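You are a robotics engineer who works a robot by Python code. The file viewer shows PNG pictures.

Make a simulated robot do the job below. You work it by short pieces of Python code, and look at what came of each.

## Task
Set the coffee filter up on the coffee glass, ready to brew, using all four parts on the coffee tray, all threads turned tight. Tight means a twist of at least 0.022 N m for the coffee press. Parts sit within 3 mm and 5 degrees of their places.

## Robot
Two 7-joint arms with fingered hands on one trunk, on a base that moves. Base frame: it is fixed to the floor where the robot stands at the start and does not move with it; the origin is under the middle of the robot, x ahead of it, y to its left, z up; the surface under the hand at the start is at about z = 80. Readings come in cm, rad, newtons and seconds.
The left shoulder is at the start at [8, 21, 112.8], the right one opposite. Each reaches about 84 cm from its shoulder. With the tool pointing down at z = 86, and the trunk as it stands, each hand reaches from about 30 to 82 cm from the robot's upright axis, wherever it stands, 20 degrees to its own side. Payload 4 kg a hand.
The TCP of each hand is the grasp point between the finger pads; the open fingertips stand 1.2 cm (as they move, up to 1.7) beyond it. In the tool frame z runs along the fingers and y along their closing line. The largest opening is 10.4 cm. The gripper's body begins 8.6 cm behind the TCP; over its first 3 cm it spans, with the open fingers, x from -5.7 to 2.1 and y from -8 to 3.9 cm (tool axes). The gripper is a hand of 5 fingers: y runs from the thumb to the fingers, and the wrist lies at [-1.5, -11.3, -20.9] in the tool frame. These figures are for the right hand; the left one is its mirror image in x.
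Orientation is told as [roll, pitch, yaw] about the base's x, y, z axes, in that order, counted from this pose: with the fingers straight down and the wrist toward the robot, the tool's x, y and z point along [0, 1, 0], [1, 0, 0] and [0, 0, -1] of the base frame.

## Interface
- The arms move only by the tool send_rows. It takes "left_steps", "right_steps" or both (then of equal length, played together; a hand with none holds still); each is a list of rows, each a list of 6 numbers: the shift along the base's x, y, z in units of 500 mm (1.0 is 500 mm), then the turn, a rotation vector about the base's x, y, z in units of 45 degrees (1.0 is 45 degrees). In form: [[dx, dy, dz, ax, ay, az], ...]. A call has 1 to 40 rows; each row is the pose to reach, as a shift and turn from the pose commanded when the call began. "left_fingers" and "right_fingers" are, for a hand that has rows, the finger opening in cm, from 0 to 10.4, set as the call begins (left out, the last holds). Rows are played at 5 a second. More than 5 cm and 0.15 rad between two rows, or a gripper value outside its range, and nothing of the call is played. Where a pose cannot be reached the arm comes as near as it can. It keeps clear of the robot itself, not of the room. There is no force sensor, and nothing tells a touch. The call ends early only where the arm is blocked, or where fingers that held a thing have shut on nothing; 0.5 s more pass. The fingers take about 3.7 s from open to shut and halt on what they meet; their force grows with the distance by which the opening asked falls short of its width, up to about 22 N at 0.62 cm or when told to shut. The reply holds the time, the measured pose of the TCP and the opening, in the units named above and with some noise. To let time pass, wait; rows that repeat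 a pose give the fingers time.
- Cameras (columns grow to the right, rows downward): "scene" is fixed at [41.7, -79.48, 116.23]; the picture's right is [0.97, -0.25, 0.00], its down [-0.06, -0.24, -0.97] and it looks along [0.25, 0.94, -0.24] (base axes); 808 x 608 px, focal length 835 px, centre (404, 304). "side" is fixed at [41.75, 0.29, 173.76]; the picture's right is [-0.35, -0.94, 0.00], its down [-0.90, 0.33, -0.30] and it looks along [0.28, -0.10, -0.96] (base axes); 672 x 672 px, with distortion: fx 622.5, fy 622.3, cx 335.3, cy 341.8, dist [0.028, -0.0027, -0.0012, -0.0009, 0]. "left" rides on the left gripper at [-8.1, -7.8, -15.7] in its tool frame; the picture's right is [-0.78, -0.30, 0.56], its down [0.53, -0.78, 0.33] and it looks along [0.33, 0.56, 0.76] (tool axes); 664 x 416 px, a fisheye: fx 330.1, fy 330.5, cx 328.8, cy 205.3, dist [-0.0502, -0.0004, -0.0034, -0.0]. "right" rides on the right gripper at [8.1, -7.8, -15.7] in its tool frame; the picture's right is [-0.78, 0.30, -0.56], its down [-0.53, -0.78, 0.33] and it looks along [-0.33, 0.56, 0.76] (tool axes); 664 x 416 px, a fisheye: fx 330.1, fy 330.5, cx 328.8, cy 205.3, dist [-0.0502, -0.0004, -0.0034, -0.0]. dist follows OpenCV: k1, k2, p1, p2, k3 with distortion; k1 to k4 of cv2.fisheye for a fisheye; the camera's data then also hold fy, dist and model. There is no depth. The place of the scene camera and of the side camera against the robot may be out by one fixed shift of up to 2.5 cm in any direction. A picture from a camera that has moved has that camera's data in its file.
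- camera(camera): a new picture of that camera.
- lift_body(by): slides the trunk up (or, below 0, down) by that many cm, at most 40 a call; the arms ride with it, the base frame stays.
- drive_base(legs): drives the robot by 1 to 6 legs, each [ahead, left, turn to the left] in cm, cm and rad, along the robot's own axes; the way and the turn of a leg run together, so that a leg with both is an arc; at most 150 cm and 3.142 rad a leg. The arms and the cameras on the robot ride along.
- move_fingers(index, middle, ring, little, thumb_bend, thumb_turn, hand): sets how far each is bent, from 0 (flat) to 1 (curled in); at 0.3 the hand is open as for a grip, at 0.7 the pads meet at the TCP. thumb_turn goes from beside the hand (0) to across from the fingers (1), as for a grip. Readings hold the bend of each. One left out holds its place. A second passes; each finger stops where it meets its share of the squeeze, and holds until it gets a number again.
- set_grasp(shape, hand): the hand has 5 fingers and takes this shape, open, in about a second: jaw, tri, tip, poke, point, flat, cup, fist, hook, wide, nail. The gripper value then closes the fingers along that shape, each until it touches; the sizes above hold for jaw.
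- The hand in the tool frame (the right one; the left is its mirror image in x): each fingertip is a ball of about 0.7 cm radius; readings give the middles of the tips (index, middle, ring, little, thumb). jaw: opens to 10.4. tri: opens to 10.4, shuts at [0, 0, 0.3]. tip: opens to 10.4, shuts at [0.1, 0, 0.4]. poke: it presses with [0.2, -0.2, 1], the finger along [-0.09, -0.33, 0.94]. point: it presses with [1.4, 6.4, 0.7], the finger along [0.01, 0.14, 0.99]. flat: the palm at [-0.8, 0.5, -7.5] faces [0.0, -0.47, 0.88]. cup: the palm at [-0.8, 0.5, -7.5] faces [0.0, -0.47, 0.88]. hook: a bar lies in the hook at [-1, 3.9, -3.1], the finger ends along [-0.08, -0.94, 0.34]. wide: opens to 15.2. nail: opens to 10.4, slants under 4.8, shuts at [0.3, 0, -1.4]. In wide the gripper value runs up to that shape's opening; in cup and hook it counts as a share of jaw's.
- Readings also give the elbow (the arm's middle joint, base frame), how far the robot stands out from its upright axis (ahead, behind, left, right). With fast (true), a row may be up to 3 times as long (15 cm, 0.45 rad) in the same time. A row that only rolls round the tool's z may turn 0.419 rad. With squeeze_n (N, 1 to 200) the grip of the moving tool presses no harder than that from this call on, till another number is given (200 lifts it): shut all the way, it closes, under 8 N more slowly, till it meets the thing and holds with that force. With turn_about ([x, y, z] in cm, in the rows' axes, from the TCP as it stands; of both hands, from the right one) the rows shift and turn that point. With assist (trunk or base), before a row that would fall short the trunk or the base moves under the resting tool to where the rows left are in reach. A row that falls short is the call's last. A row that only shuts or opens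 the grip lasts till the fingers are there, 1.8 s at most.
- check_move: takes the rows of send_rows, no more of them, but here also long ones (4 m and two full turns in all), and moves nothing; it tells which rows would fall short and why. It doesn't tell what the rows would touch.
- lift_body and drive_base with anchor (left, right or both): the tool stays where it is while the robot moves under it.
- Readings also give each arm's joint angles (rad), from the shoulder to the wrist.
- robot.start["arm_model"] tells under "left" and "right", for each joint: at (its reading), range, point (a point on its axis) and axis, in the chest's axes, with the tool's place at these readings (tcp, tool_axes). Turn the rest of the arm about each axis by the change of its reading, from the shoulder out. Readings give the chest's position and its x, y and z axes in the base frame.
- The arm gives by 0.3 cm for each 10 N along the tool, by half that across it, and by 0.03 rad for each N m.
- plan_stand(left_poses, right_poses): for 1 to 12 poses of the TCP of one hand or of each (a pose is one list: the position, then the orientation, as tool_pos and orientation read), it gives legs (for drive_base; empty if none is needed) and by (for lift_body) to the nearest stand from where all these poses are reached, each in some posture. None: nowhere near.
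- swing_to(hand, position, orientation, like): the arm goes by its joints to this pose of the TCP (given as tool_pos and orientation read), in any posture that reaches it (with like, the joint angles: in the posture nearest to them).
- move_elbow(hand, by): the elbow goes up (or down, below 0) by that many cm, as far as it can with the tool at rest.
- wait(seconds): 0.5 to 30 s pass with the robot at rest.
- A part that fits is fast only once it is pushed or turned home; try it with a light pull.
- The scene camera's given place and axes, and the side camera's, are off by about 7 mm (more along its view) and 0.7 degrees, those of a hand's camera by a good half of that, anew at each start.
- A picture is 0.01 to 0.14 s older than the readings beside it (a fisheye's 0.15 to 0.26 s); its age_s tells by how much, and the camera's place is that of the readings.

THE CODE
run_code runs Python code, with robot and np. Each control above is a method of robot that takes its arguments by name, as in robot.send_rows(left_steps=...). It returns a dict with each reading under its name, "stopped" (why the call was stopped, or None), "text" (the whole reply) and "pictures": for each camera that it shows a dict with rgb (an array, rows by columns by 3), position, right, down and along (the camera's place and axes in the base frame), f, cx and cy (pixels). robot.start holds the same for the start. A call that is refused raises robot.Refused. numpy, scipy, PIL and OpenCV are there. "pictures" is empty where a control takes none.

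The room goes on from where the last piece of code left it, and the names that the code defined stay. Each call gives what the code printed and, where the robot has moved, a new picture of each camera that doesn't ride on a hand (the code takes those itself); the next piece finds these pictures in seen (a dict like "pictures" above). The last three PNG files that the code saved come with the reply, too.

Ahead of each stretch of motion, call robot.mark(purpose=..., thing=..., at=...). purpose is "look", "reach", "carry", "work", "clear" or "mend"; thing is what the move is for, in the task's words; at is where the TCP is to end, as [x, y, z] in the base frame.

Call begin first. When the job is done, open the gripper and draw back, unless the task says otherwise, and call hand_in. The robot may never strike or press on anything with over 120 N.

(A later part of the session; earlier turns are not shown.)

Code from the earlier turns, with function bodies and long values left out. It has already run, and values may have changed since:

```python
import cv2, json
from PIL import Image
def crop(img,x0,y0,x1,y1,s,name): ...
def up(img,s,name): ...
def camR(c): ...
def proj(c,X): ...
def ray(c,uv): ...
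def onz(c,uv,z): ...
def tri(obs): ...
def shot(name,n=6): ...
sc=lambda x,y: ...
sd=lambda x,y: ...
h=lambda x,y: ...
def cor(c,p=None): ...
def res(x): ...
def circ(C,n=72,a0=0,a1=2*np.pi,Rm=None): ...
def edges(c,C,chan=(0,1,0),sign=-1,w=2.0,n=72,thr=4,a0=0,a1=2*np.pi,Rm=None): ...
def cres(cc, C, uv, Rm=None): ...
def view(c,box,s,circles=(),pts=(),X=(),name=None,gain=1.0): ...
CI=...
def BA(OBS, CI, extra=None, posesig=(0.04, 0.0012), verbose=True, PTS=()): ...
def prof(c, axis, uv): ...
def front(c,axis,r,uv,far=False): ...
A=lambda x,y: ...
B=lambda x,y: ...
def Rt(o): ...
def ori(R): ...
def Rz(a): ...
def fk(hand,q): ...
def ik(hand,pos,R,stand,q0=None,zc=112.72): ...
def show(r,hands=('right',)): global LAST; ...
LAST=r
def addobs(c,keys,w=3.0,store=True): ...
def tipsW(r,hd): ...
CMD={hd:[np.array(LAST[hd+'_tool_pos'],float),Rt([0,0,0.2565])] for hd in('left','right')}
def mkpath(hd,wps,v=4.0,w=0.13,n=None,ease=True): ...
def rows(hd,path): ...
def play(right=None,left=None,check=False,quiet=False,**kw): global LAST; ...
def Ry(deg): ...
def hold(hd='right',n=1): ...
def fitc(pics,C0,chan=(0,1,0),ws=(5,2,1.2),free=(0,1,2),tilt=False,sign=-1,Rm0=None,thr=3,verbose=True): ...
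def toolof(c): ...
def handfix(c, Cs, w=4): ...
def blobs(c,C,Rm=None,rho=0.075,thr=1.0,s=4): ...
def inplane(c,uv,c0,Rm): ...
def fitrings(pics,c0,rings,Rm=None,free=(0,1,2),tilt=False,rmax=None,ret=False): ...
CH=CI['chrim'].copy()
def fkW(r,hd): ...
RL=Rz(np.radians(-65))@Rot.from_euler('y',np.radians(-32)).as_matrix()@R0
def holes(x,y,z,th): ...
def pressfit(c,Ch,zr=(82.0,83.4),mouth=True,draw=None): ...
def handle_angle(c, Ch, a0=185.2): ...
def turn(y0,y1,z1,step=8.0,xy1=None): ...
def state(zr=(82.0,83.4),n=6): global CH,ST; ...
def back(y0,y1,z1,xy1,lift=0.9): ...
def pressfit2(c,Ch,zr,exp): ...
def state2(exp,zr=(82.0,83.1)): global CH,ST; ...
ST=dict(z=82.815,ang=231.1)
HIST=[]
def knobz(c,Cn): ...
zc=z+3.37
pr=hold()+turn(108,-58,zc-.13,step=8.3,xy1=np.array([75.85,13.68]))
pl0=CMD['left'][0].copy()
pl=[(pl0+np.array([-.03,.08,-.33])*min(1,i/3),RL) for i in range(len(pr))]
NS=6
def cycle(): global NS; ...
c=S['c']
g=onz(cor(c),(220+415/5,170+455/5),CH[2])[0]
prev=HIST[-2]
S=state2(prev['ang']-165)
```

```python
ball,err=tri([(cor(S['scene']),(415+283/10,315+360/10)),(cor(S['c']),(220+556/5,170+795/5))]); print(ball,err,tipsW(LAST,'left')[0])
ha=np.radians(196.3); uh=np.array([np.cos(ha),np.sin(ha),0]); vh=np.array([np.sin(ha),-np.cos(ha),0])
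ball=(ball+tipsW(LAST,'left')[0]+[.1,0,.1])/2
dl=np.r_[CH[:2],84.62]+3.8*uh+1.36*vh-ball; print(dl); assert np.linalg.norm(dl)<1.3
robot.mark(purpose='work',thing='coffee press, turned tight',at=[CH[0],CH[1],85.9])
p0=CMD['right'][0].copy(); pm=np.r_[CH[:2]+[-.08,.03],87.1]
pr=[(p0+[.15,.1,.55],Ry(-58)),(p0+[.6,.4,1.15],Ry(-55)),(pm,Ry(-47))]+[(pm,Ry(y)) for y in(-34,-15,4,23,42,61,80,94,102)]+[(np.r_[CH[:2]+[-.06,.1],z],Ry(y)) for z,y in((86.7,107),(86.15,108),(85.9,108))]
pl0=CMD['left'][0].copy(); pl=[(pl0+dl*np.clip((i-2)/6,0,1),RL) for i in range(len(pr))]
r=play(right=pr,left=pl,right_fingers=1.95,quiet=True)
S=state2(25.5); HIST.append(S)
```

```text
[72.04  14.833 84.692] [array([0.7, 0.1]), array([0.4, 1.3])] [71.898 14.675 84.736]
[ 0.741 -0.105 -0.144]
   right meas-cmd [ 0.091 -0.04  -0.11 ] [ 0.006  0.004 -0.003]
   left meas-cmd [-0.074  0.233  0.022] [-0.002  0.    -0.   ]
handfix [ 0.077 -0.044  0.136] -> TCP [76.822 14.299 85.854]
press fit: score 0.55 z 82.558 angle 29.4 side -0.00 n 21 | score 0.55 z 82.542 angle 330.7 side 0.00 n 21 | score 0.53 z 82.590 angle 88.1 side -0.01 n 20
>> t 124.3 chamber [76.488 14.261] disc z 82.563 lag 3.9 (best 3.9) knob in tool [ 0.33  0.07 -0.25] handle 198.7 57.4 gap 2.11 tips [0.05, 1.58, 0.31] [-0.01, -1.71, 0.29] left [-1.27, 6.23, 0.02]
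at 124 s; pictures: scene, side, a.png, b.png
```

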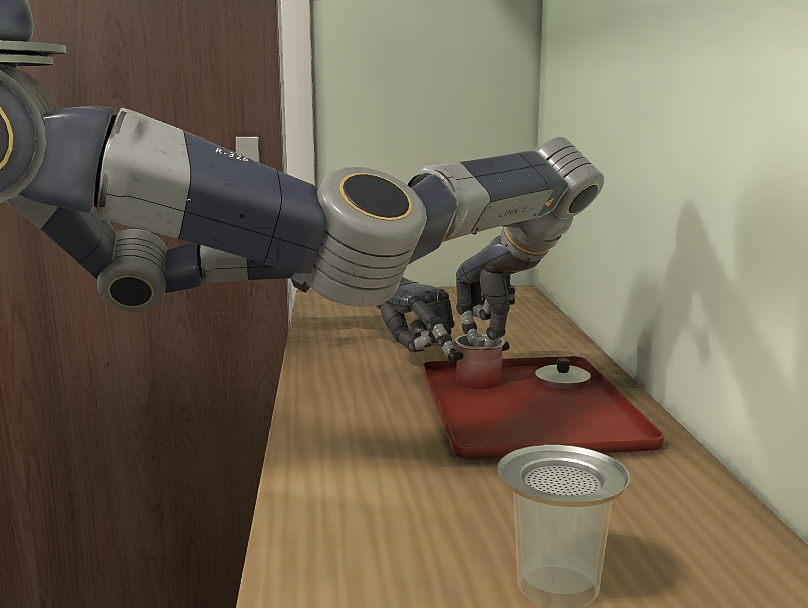

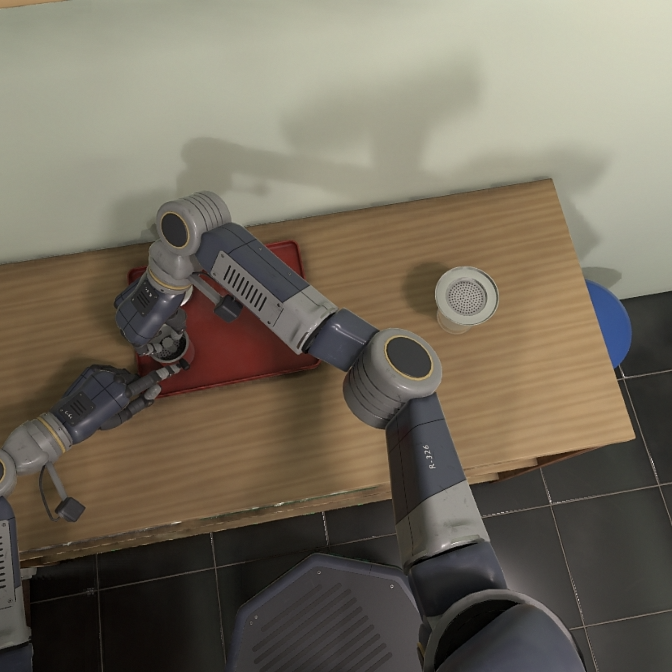

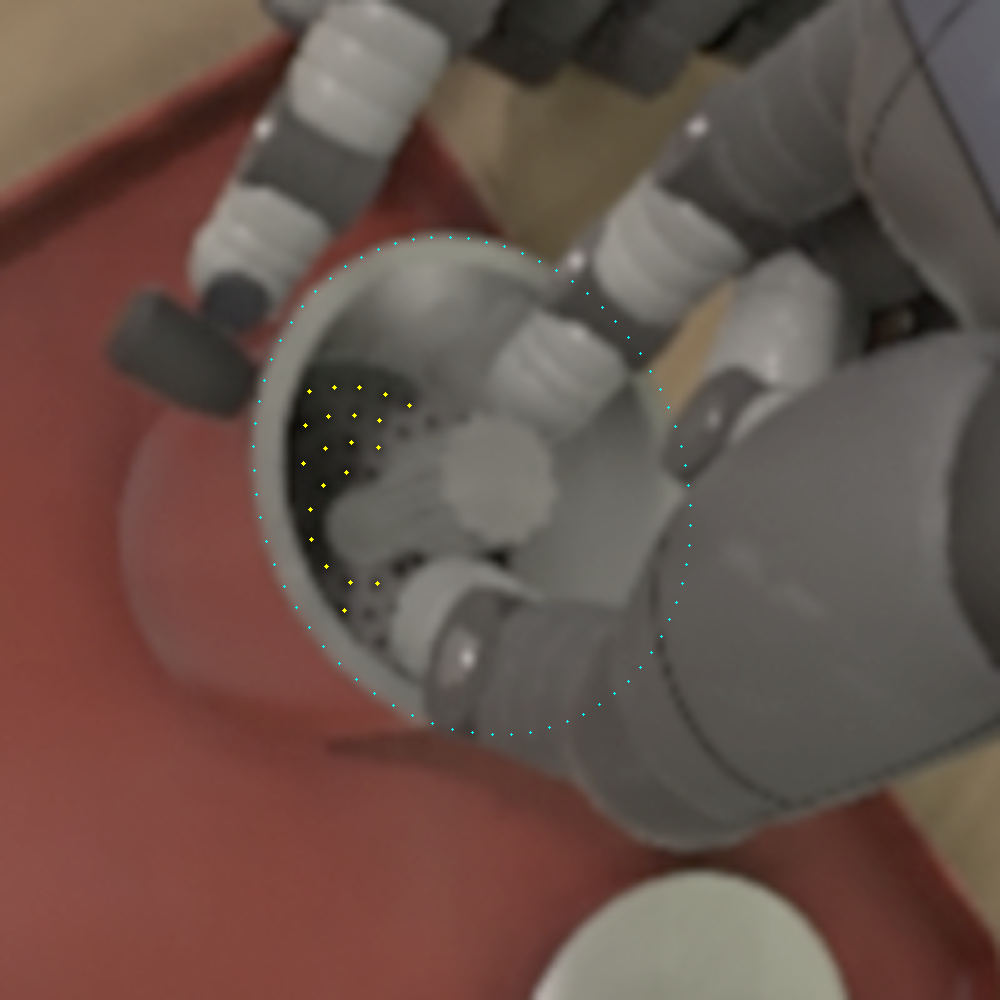

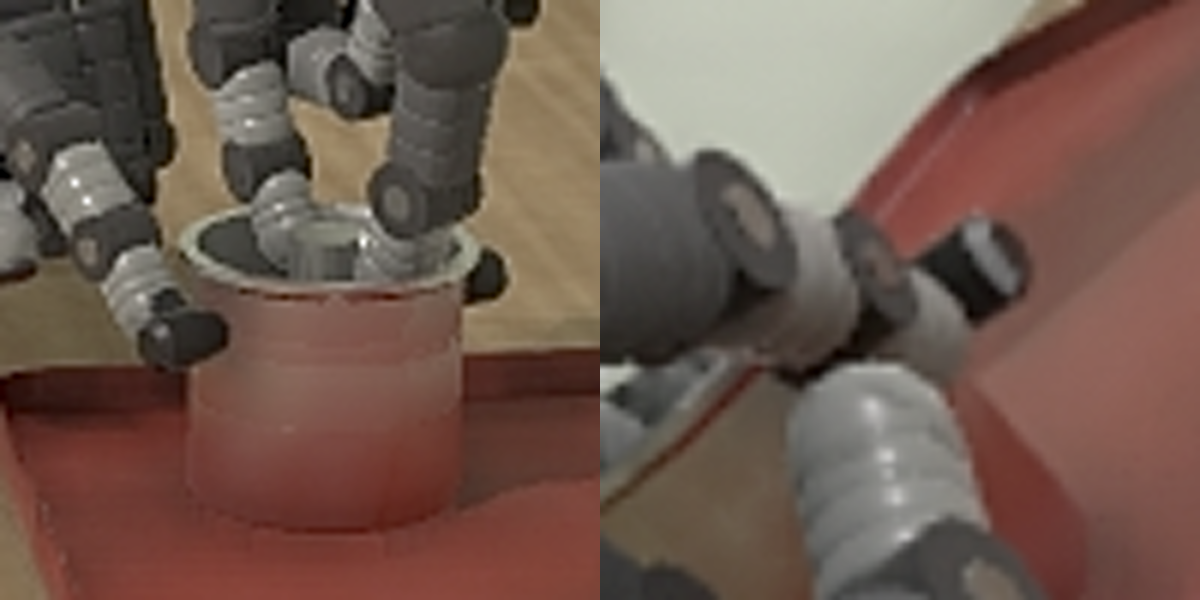

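```python
p1=CMD['right'][0]+[-.30,-.03,.06]
r=play(right=[(p1,Ry(108))],quiet=True)
r=play(right=hold(),right_fingers=0.9,squeeze_n=8,quiet=True)
T0=state2(29.4)
pt,Rtl=toolof(T0['c']); off=Rtl.T@(np.r_[T0['Ch'][:2],pt[2]]-pt)
if abs(off[0]-.05)<.17:
    r=play(right=turn(108,84,p1[2]-.08,step=6),quiet=True)
    T1=state2(T0['ang'])
```

```text
right meas-cmd [ 0.031  0.05  -0.03 ] [ 0.005  0.004 -0.004]
   right meas-cmd [ 0.041  0.05  -0.06 ] [ 0.005  0.004 -0.004]
handfix [ 0.025 -0.101 -0.084] -> TCP [76.464 14.374 85.977]
press fit: score 0.51 z 82.558 angle 336.4 side -0.01 n 20 | score 0.49 z 82.532 angle 92.5 side -0.01 n 20 | score 0.49 z 82.557 angle 34.9 side -0.01 n 19
>> t 126.9 chamber [76.391 14.624] disc z 82.549 lag 5.5 (best -53.0) knob in tool [-0.01  0.27 -0.11] handle 204.4 59.7 gap 1.64 tips [0.11, 1.46, 0.32] [-0.02, -1.25, 0.25] left [-1.27, 6.23, 0.02]
   right meas-cmd [ 0.001 -0.05   0.05 ] [0.004 0.006 0.002]
handfix [ 0.076 -0.068  0.044] -> TCP [76.442 14.379 85.919]
press fit: score 0.57 z 82.629 angle 324.6 side -0.01 n 20 | score 0.56 z 82.554 angle 21.1 side 0.01 n 19 | score 0.56 z 82.538 angle 79.0 side 0.02 n 19
>> t 128.4 chamber [76.538 14.526] disc z 82.574 lag -13.8 (best -70.3) knob in tool [-0.08  0.15 -0.19] handle 200.0 55.8 gap 1.35 tips [0.08, 1.32, 0.31] [-0.21, -1.3, 0.28] left [-1.39, 6.15, -0.01]
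at 128 s; pictures: scene, side, a.png, b.png
```

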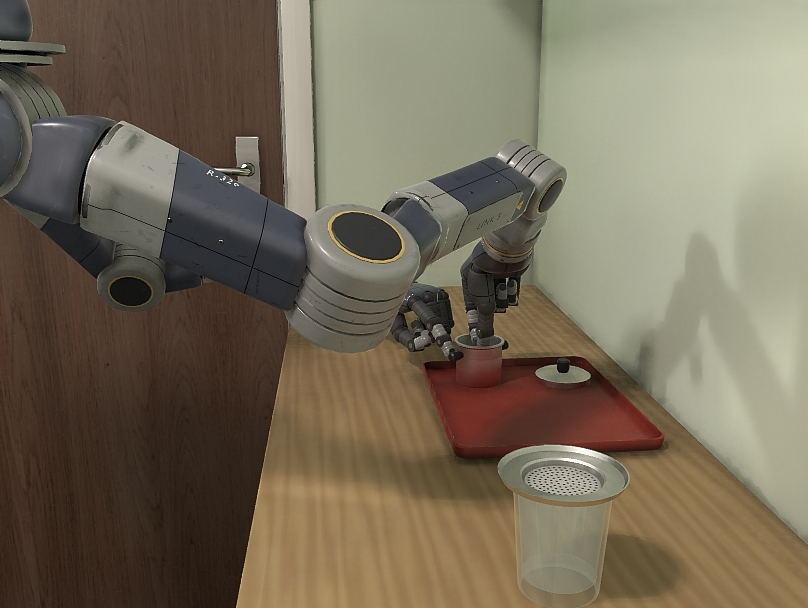

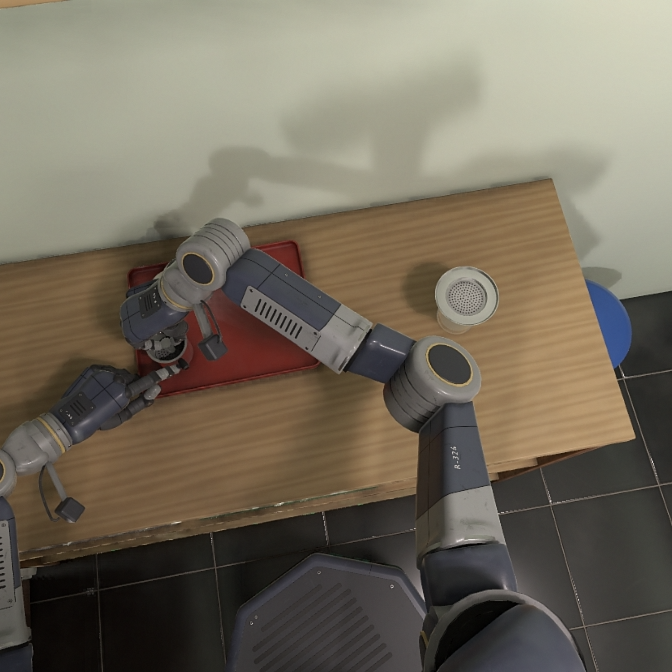

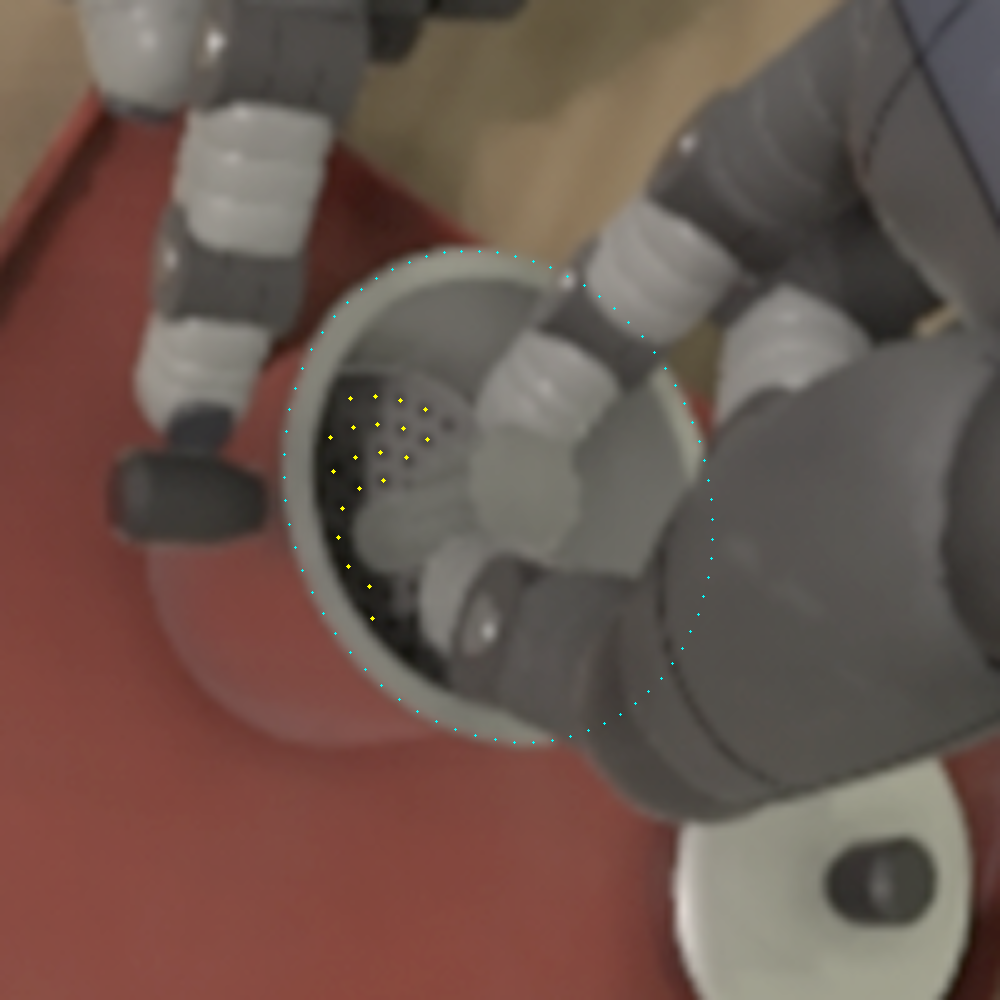

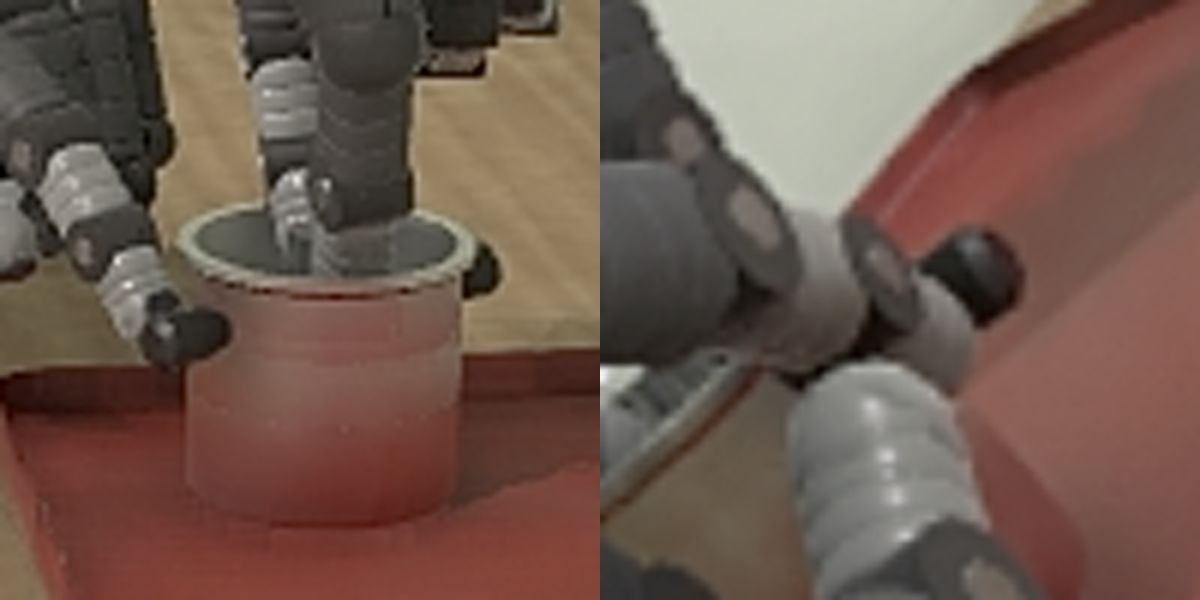

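```python
def shift(a,b,box):
    x0,y0,x1,y1=box
    def pre(c):
        g=np.log(c['rgb'].astype(np.float32).mean(2)+5); g=cv2.GaussianBlur(g,(0,0),.8)-cv2.GaussianBlur(g,(0,0),3); return g[y0:y1,x0:x1].copy()
    W=np.eye(2,3,dtype=np.float32)
    try: cc_,W=cv2.findTransformECC(pre(a),pre(b),W,cv2.MOTION_TRANSLATION,(3,100,1e-6),None,1)
    except cv2.error: return None
    return W[:,2].round(2),round(cc_,2)
for nm,box in dict(glass=(400,0,480,55),table_far=(470,40,600,120),table_near=(380,250,560,400),tray=(395,70,455,130),finger=(312,158,330,182),dip=(298,146,320,172)).items():
    print(nm,shift(HIST[-1]['left'],T0['left'],box),shift(HIST[-1]['left'],T1['left'],box))
for nm,box in dict(thumb=(305,280,345,315),index=(320,215,365,255)).items(): print(nm,shift(T0['right'],T1['right'],box))
Image.fromarray(np.hstack([view(S_['c'],(235,200,375,330),5,gain=1.6) for S_ in(T0,T1)])).save('a.png')
Image.fromarray(np.hstack([view(S_['left'],(275,130,345,195),7,gain=1.6) for S_ in(HIST[-1],T0,T1)])).save('b.png')
```

```text
glass (array([ 0.04, -0.05], dtype=float32), 0.99) (array([0.29, 0.32], dtype=float32), 0.96)
table_far (array([ 0.16, -0.22], dtype=float32), 0.98) (array([0.3 , 0.28], dtype=float32), 0.83)
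table_near (array([0.27, 0.08], dtype=float32), 0.93) (array([0.15, 0.06], dtype=float32), 0.92)
tray (array([ 0.1 , -0.13], dtype=float32), 0.99) (array([0.5 , 0.24], dtype=float32), 0.95)
finger (array([-0.12, -0.15], dtype=float32), 0.96) (array([0.92, 0.73], dtype=float32), 0.95)
dip (array([-0.07, -0.09], dtype=float32), 0.99) (array([0.83, 0.52], dtype=float32), 0.97)
thumb (array([1.56, 1.65], dtype=float32), 0.83)
index (array([-0.43,  1.05], dtype=float32), 0.79)
at 128 s; pictures: a.png, b.png
```

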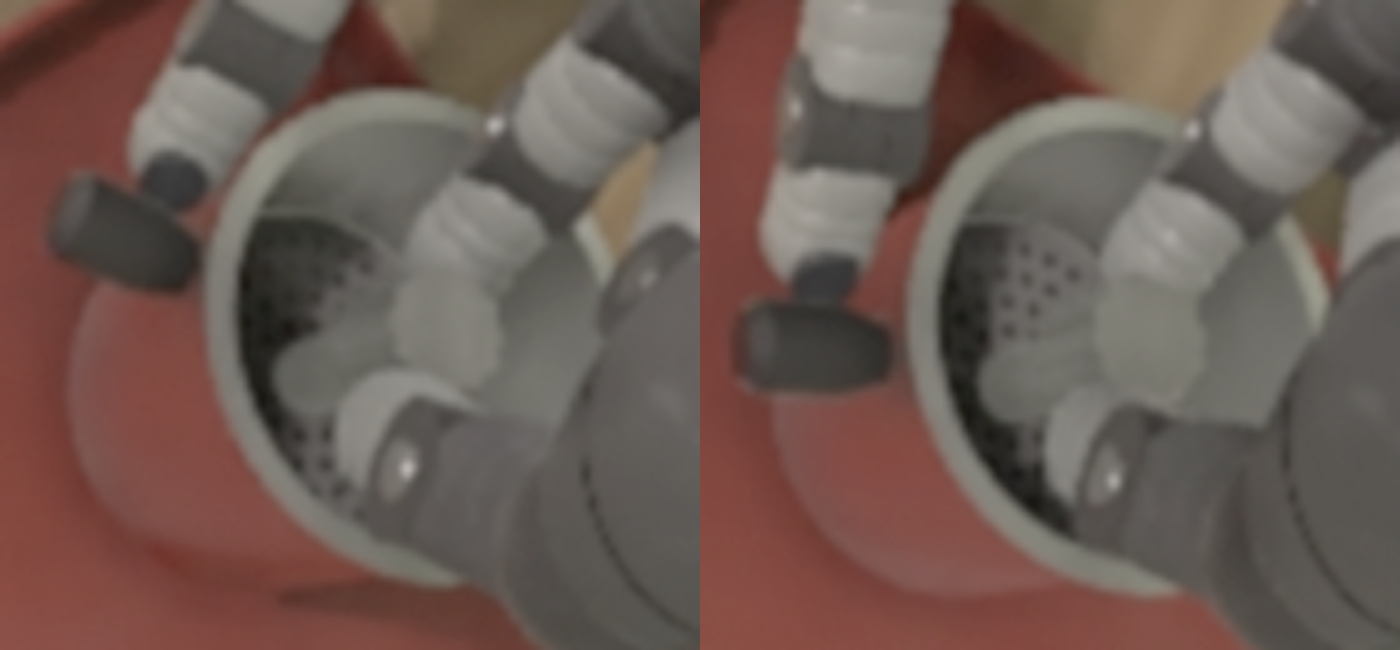

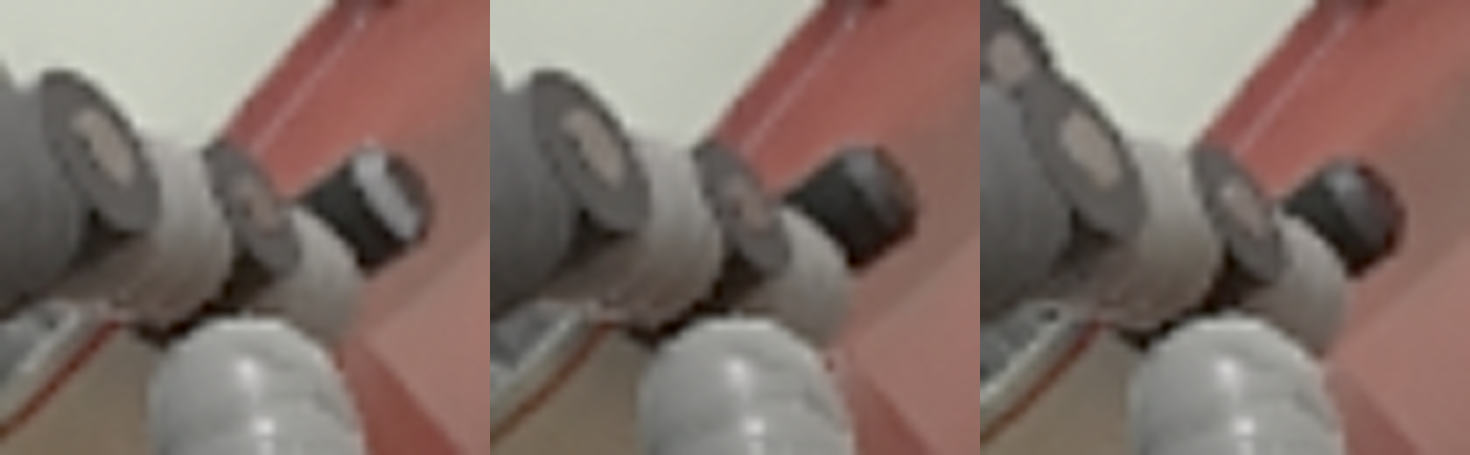

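```python
r=play(right=turn(84,66,CMD['right'][0][2],step=6),quiet=True)
T2=state2(T1['ang'])
for nm,box in dict(glass=(400,0,480,55),tray=(395,70,455,130),finger=(312,158,330,182),dip=(298,146,320,172)).items(): print(nm,shift(HIST[-1]['left'],T2['left'],box))
print('press - handle',[round(S_['ang']-S_['ha'],1) for S_ in (HIST[-1],T0,T1,T2)])
```

```text
right meas-cmd [ 0.041 -0.1    0.06 ] [0.008 0.002 0.   ]
handfix [-0.055 -0.053  0.051] -> TCP [76.444 14.372 85.98 ]
press fit: score 0.70 z 82.601 angle 14.0 side -0.02 n 24 | score 0.69 z 82.595 angle 315.5 side -0.02 n 24 | score 0.68 z 82.618 angle 72.8 side -0.03 n 24
>> t 129.7 chamber [76.349 14.652] disc z 82.605 lag -7.1 (best -7.1) knob in tool [ 0.2   0.21 -0.16] handle 199.7 50.6 gap 1.52 tips [0.08, 1.32, 0.31] [-0.1, -1.22, 0.13] left [-1.23, 6.18, 0.06]
glass (array([-0.2 ,  0.36], dtype=float32), 0.96)
tray (array([0.18, 0.08], dtype=float32), 0.96)
finger (array([-0.1 ,  1.41], dtype=float32), 0.9)
dip (array([-0.33,  1.09], dtype=float32), 0.94)
press - handle [np.float64(-169.3), np.float64(-169.5), np.float64(-178.9), np.float64(-185.7)]
at 130 s; pictures: scene, side, a.png, b.png
```

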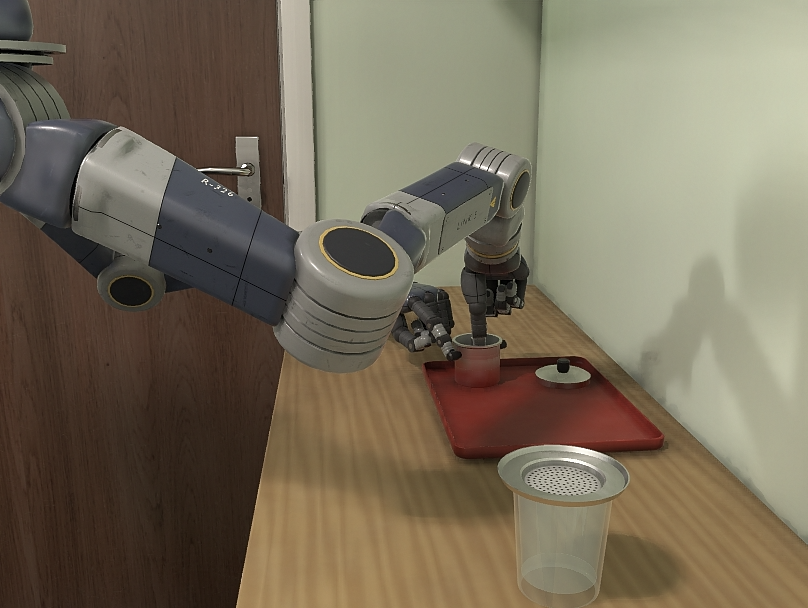

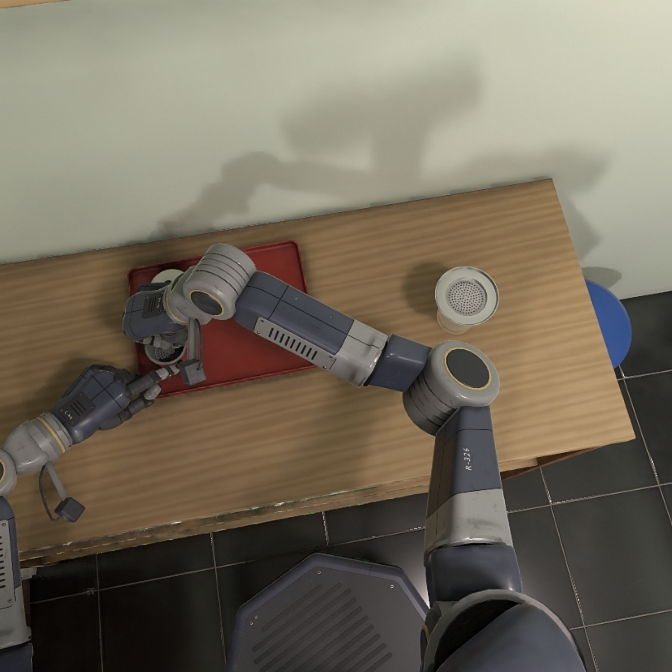

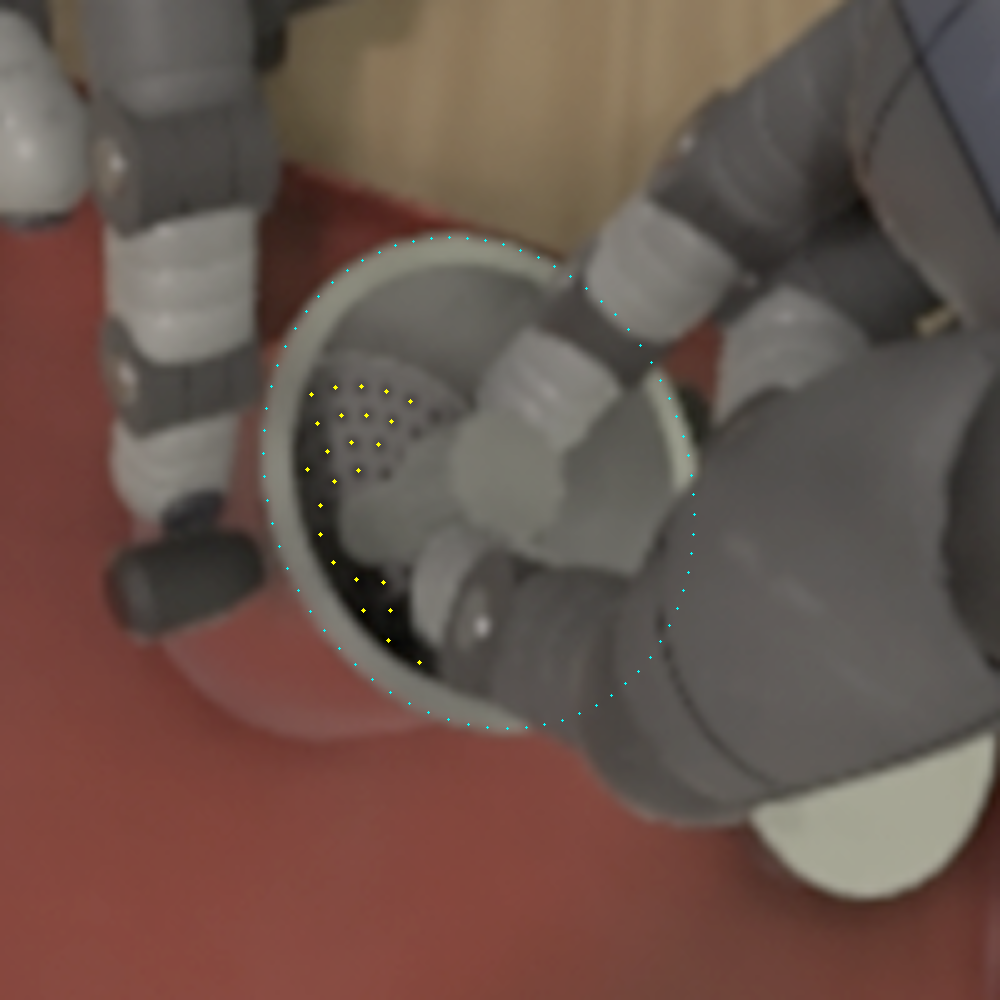

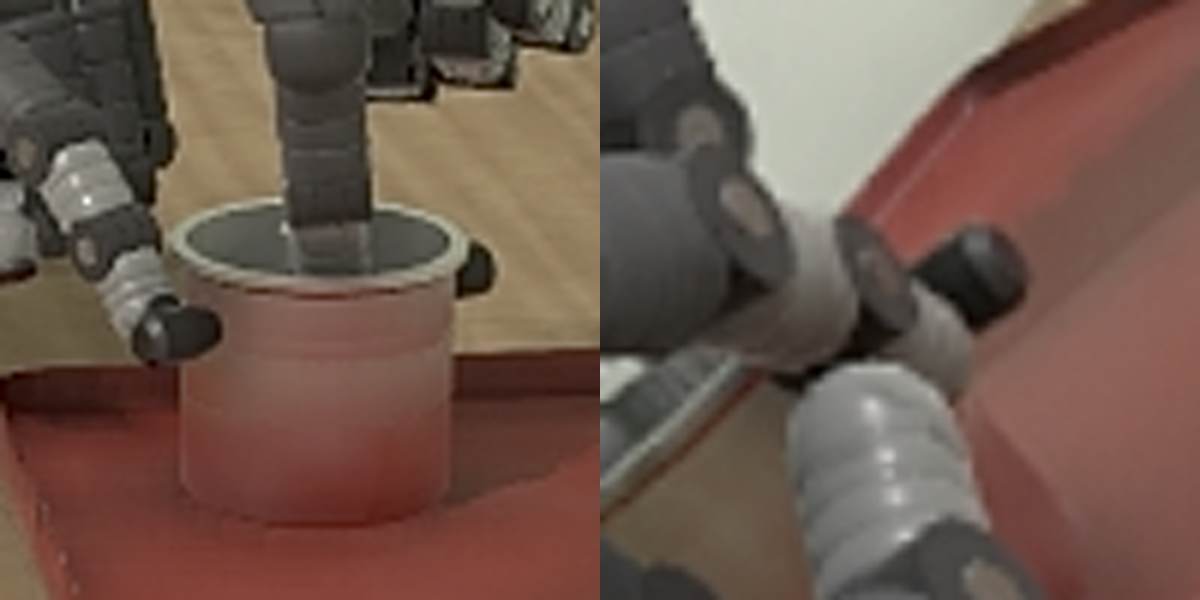

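```python
robot.mark(purpose='clear',thing='coffee press and chamber handle',at=[76.4,14.6,88.2])
p0=CMD['right'][0].copy(); pc=np.r_[CH[:2]+[-.03,0],88.2]
pr=[(p0+[-.04,.1,0],Ry(66)),(p0+[-.06,.16,.05],Ry(66)),(p0+[-.06,.16,.3],Ry(66)),(p0+[-.06,.16,1.0],Ry(67)),(pc-[0,0,.5],Ry(72)),(pc,Ry(78))]+[(pc,Ry(80))]*4
pl0=CMD['left'][0].copy()
pl=hold('left',2)+mkpath('left',[(pl0+[-1.2,2.5,1.0],RL),(pl0+[-8,17,12],RL)],n=8)
pr=pr[:4]+[(pr[3][0]+(pc-pr[3][0])*f,Ry(67+13*f)) for f in(.3,.52,.7,.84,.94,1)]
r=play(right=pr,left=pl,right_fingers=1.95,quiet=True)
T3=state2(T2['ang']); print('press - handle',T3['ang']-T3['ha'])
view(T3['scene'],(430,310,530,400),10,gain=1.3,name='b.png');
```

```text
right meas-cmd [ 0.051  0.208 -0.04 ] [ 0.005  0.004 -0.005]
   left meas-cmd [-0.144  0.193  0.022] [-0.002  0.    -0.   ]
handfix [ 0.061 -0.09  -0.025] -> TCP [76.244 14.595 88.24 ]
press fit: score 0.70 z 82.556 angle 25.8 side 0.01 n 32 | score 0.69 z 82.543 angle 327.2 side 0.02 n 32 | score 0.66 z 82.564 angle 84.3 side 0.01 n 30
>> t 132.7 chamber [76.082 14.876] disc z 82.554 lag 11.8 (best 11.8) knob in tool [0.28 0.47 2.15] handle 209.7 40.3 gap 1.91 tips [0.1, 1.69, 0.44] [-0.02, -1.75, 0.28] left [-1.4, 6.33, -0.03]
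press - handle -183.89999999999998
at 133 s; pictures: scene, side, a.png, b.png
```

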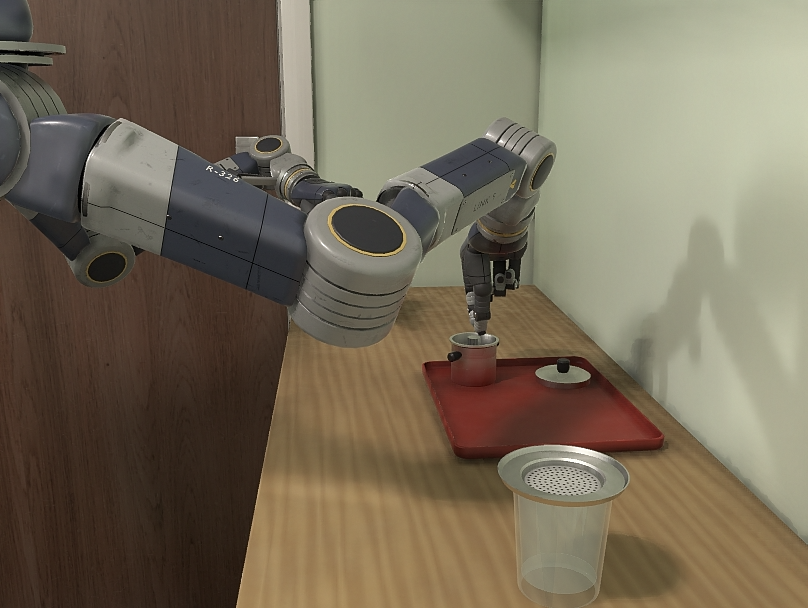

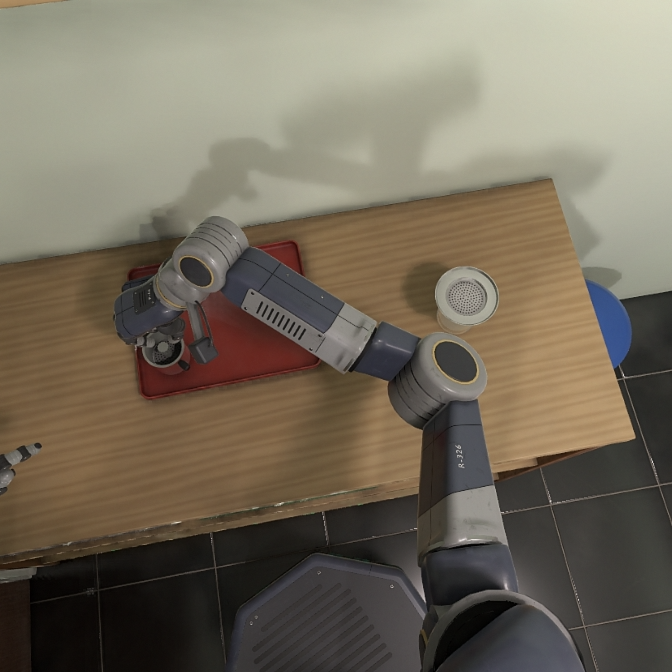

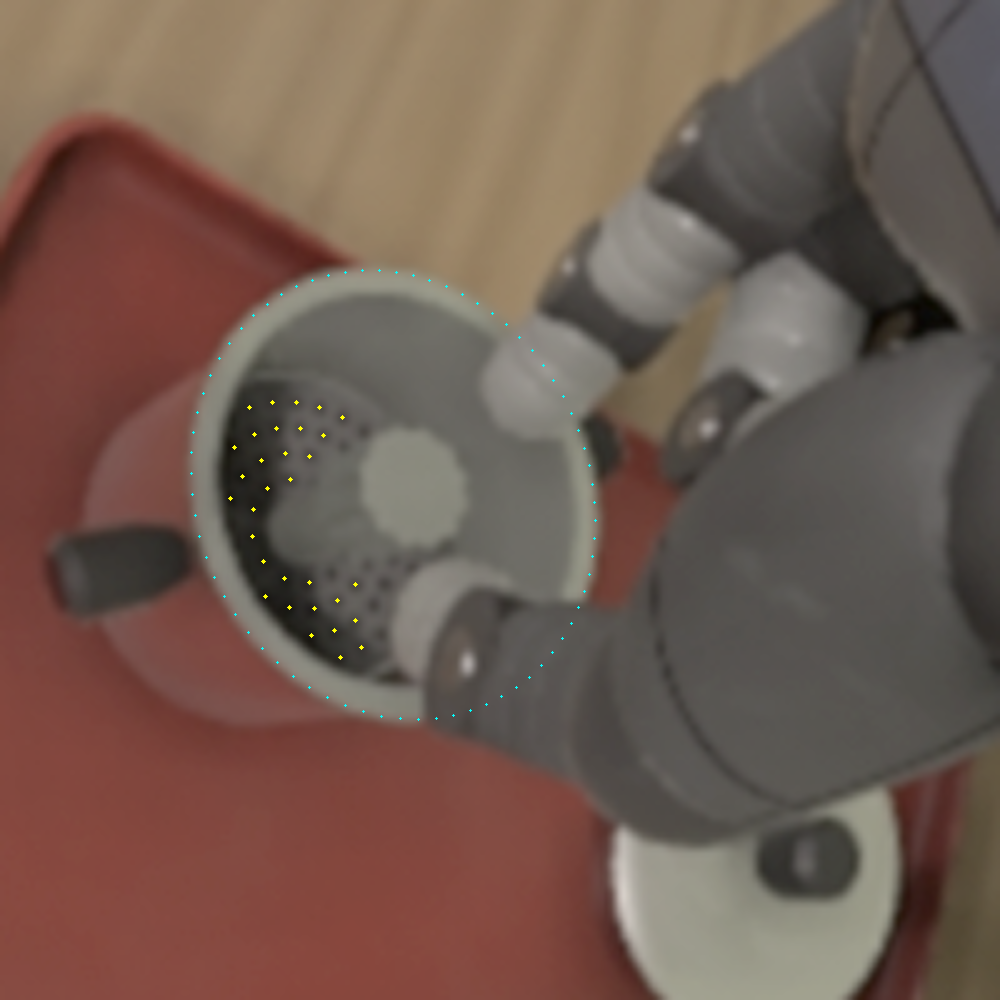

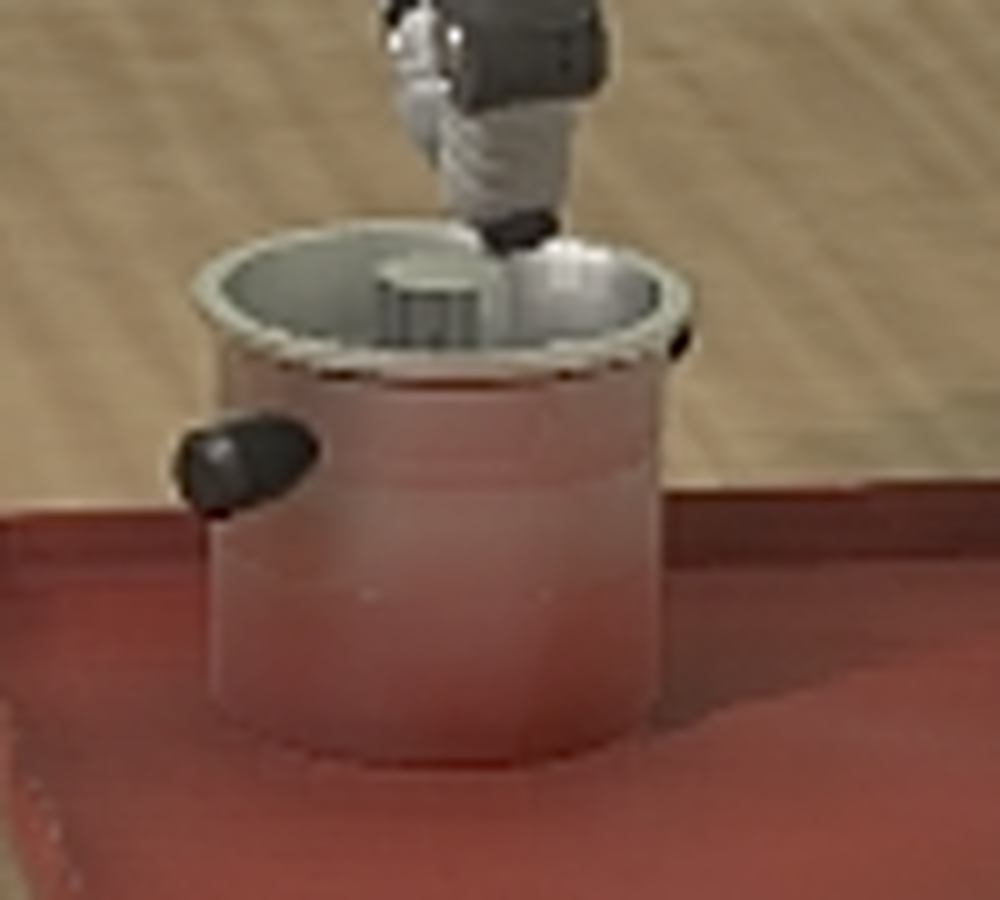

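```python
Cr,_,_=fitc([T3['right']],T3['Ch'],free=(0,1),ws=(5,2,1.2))
CH,_,_=fitc([T3['scene'],T3['side']],Cr,free=(0,1),ws=(2,1.2,1.2))
c=handfix(T3['right'],[CH,CI['lid']],w=5); Ch,_,_=fitc([c],CH,free=(0,1),ws=(3,1.2)); pressfit(c,Ch,(82.3,82.9)); print(handle_angle(c,Ch,215), 'TCP-cmd',toolof(c)[0]-CMD['right'][0])
assert np.linalg.norm(Cr[:2]-CH[:2])<.25
robot.mark(purpose='reach',thing='filter chamber',at=[CH[0],CH[1],85.0])
show(robot.set_grasp(shape='tri',hand='right'))
r=play(right=mkpath('right',[(np.r_[CH[:2]+[-.03,.08],86.8],Ry(94)),(np.r_[CH[:2]+[-.03,.08],84.95],Ry(95))],n=7),right_fingers=7.6)
SO={k:shot(k,3) for k in ('right','scene')}
c=handfix(SO['right'],[CH,CI['lid']],w=5)
view(c,(200,130,440,400),4,gain=1.3,circles=[CH],name='a.png'); view(SO['scene'],(430,300,530,400),8,gain=1.3,name='b.png');
```

```text
['right'] [75.989 15.221 85.844  3.066] tilt deg [0. 0.] n [91] med 0.18
['scene', 'side'] [76.058 15.118 85.844  3.066] tilt deg [0. 0.] n [91, 87] med 0.16
handfix [ 0.085 -0.085 -0.047] -> TCP [76.268 14.6   88.219]
['right'] [76.056 15.12  85.844  3.066] tilt deg [0. 0.] n [92] med 0.18
press fit: score 0.70 z 82.557 angle 25.8 side 0.01 n 32 | score 0.69 z 82.541 angle 327.2 side 0.02 n 32 | score 0.68 z 82.558 angle 84.2 side 0.01 n 32
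(np.float64(211.2), np.float64(45.6)) TCP-cmd [-0.051 -0.053  0.019]
t 133.6 stopped None chest [14.46, 9.93, 112.78]
  right [76.38, 14.85, 88.16] [0.005, -0.004, 1.391] gap 10.02 tri bend [0.3, 0.33, 0.95, 0.96, 0.31, 0.97]
   tips [[0.76, 5.85, 0.28], [-0.92, 5.5, 0.35], [-2.47, -0.66, -5.63], [-3.66, -0.83, -6.2], [0.02, -5.76, 0.18]]
   q [0.496, 1.237, -1.115, 1.059, 1.471, -1.274, -0.723] elbow [54.16, -16.65, 102.37]
t 135.4 stopped None chest [14.47, 9.94, 112.82]
  right [75.99, 15.2, 84.88] [0.001, -0.001, 1.656] gap 7.79 tri bend [0.41, 0.41, 0.95, 0.96, 0.39, 0.99]
   tips [[0.93, 4.44, 0.39], [-0.94, 4.41, 0.41], [-2.43, -0.76, -5.53], [-3.66, -0.81, -6.12], [0.0, -4.62, 0.3]]
   q [0.405, 1.23, -1.112, 0.86, 1.581, -1.351, -1.089] elbow [54.44, -14.37, 102.02]
  extra {"right joints allow a turn about the tool's z of": [3.316, -0.524]}
   right meas-cmd [-0.038  0.002 -0.07 ] [ 0.001  0.001 -0.002]
handfix [ 0.066 -0.192  0.113] -> TCP [75.997 15.153 85.077]
at 135 s; pictures: scene, side, a.png, b.png
```

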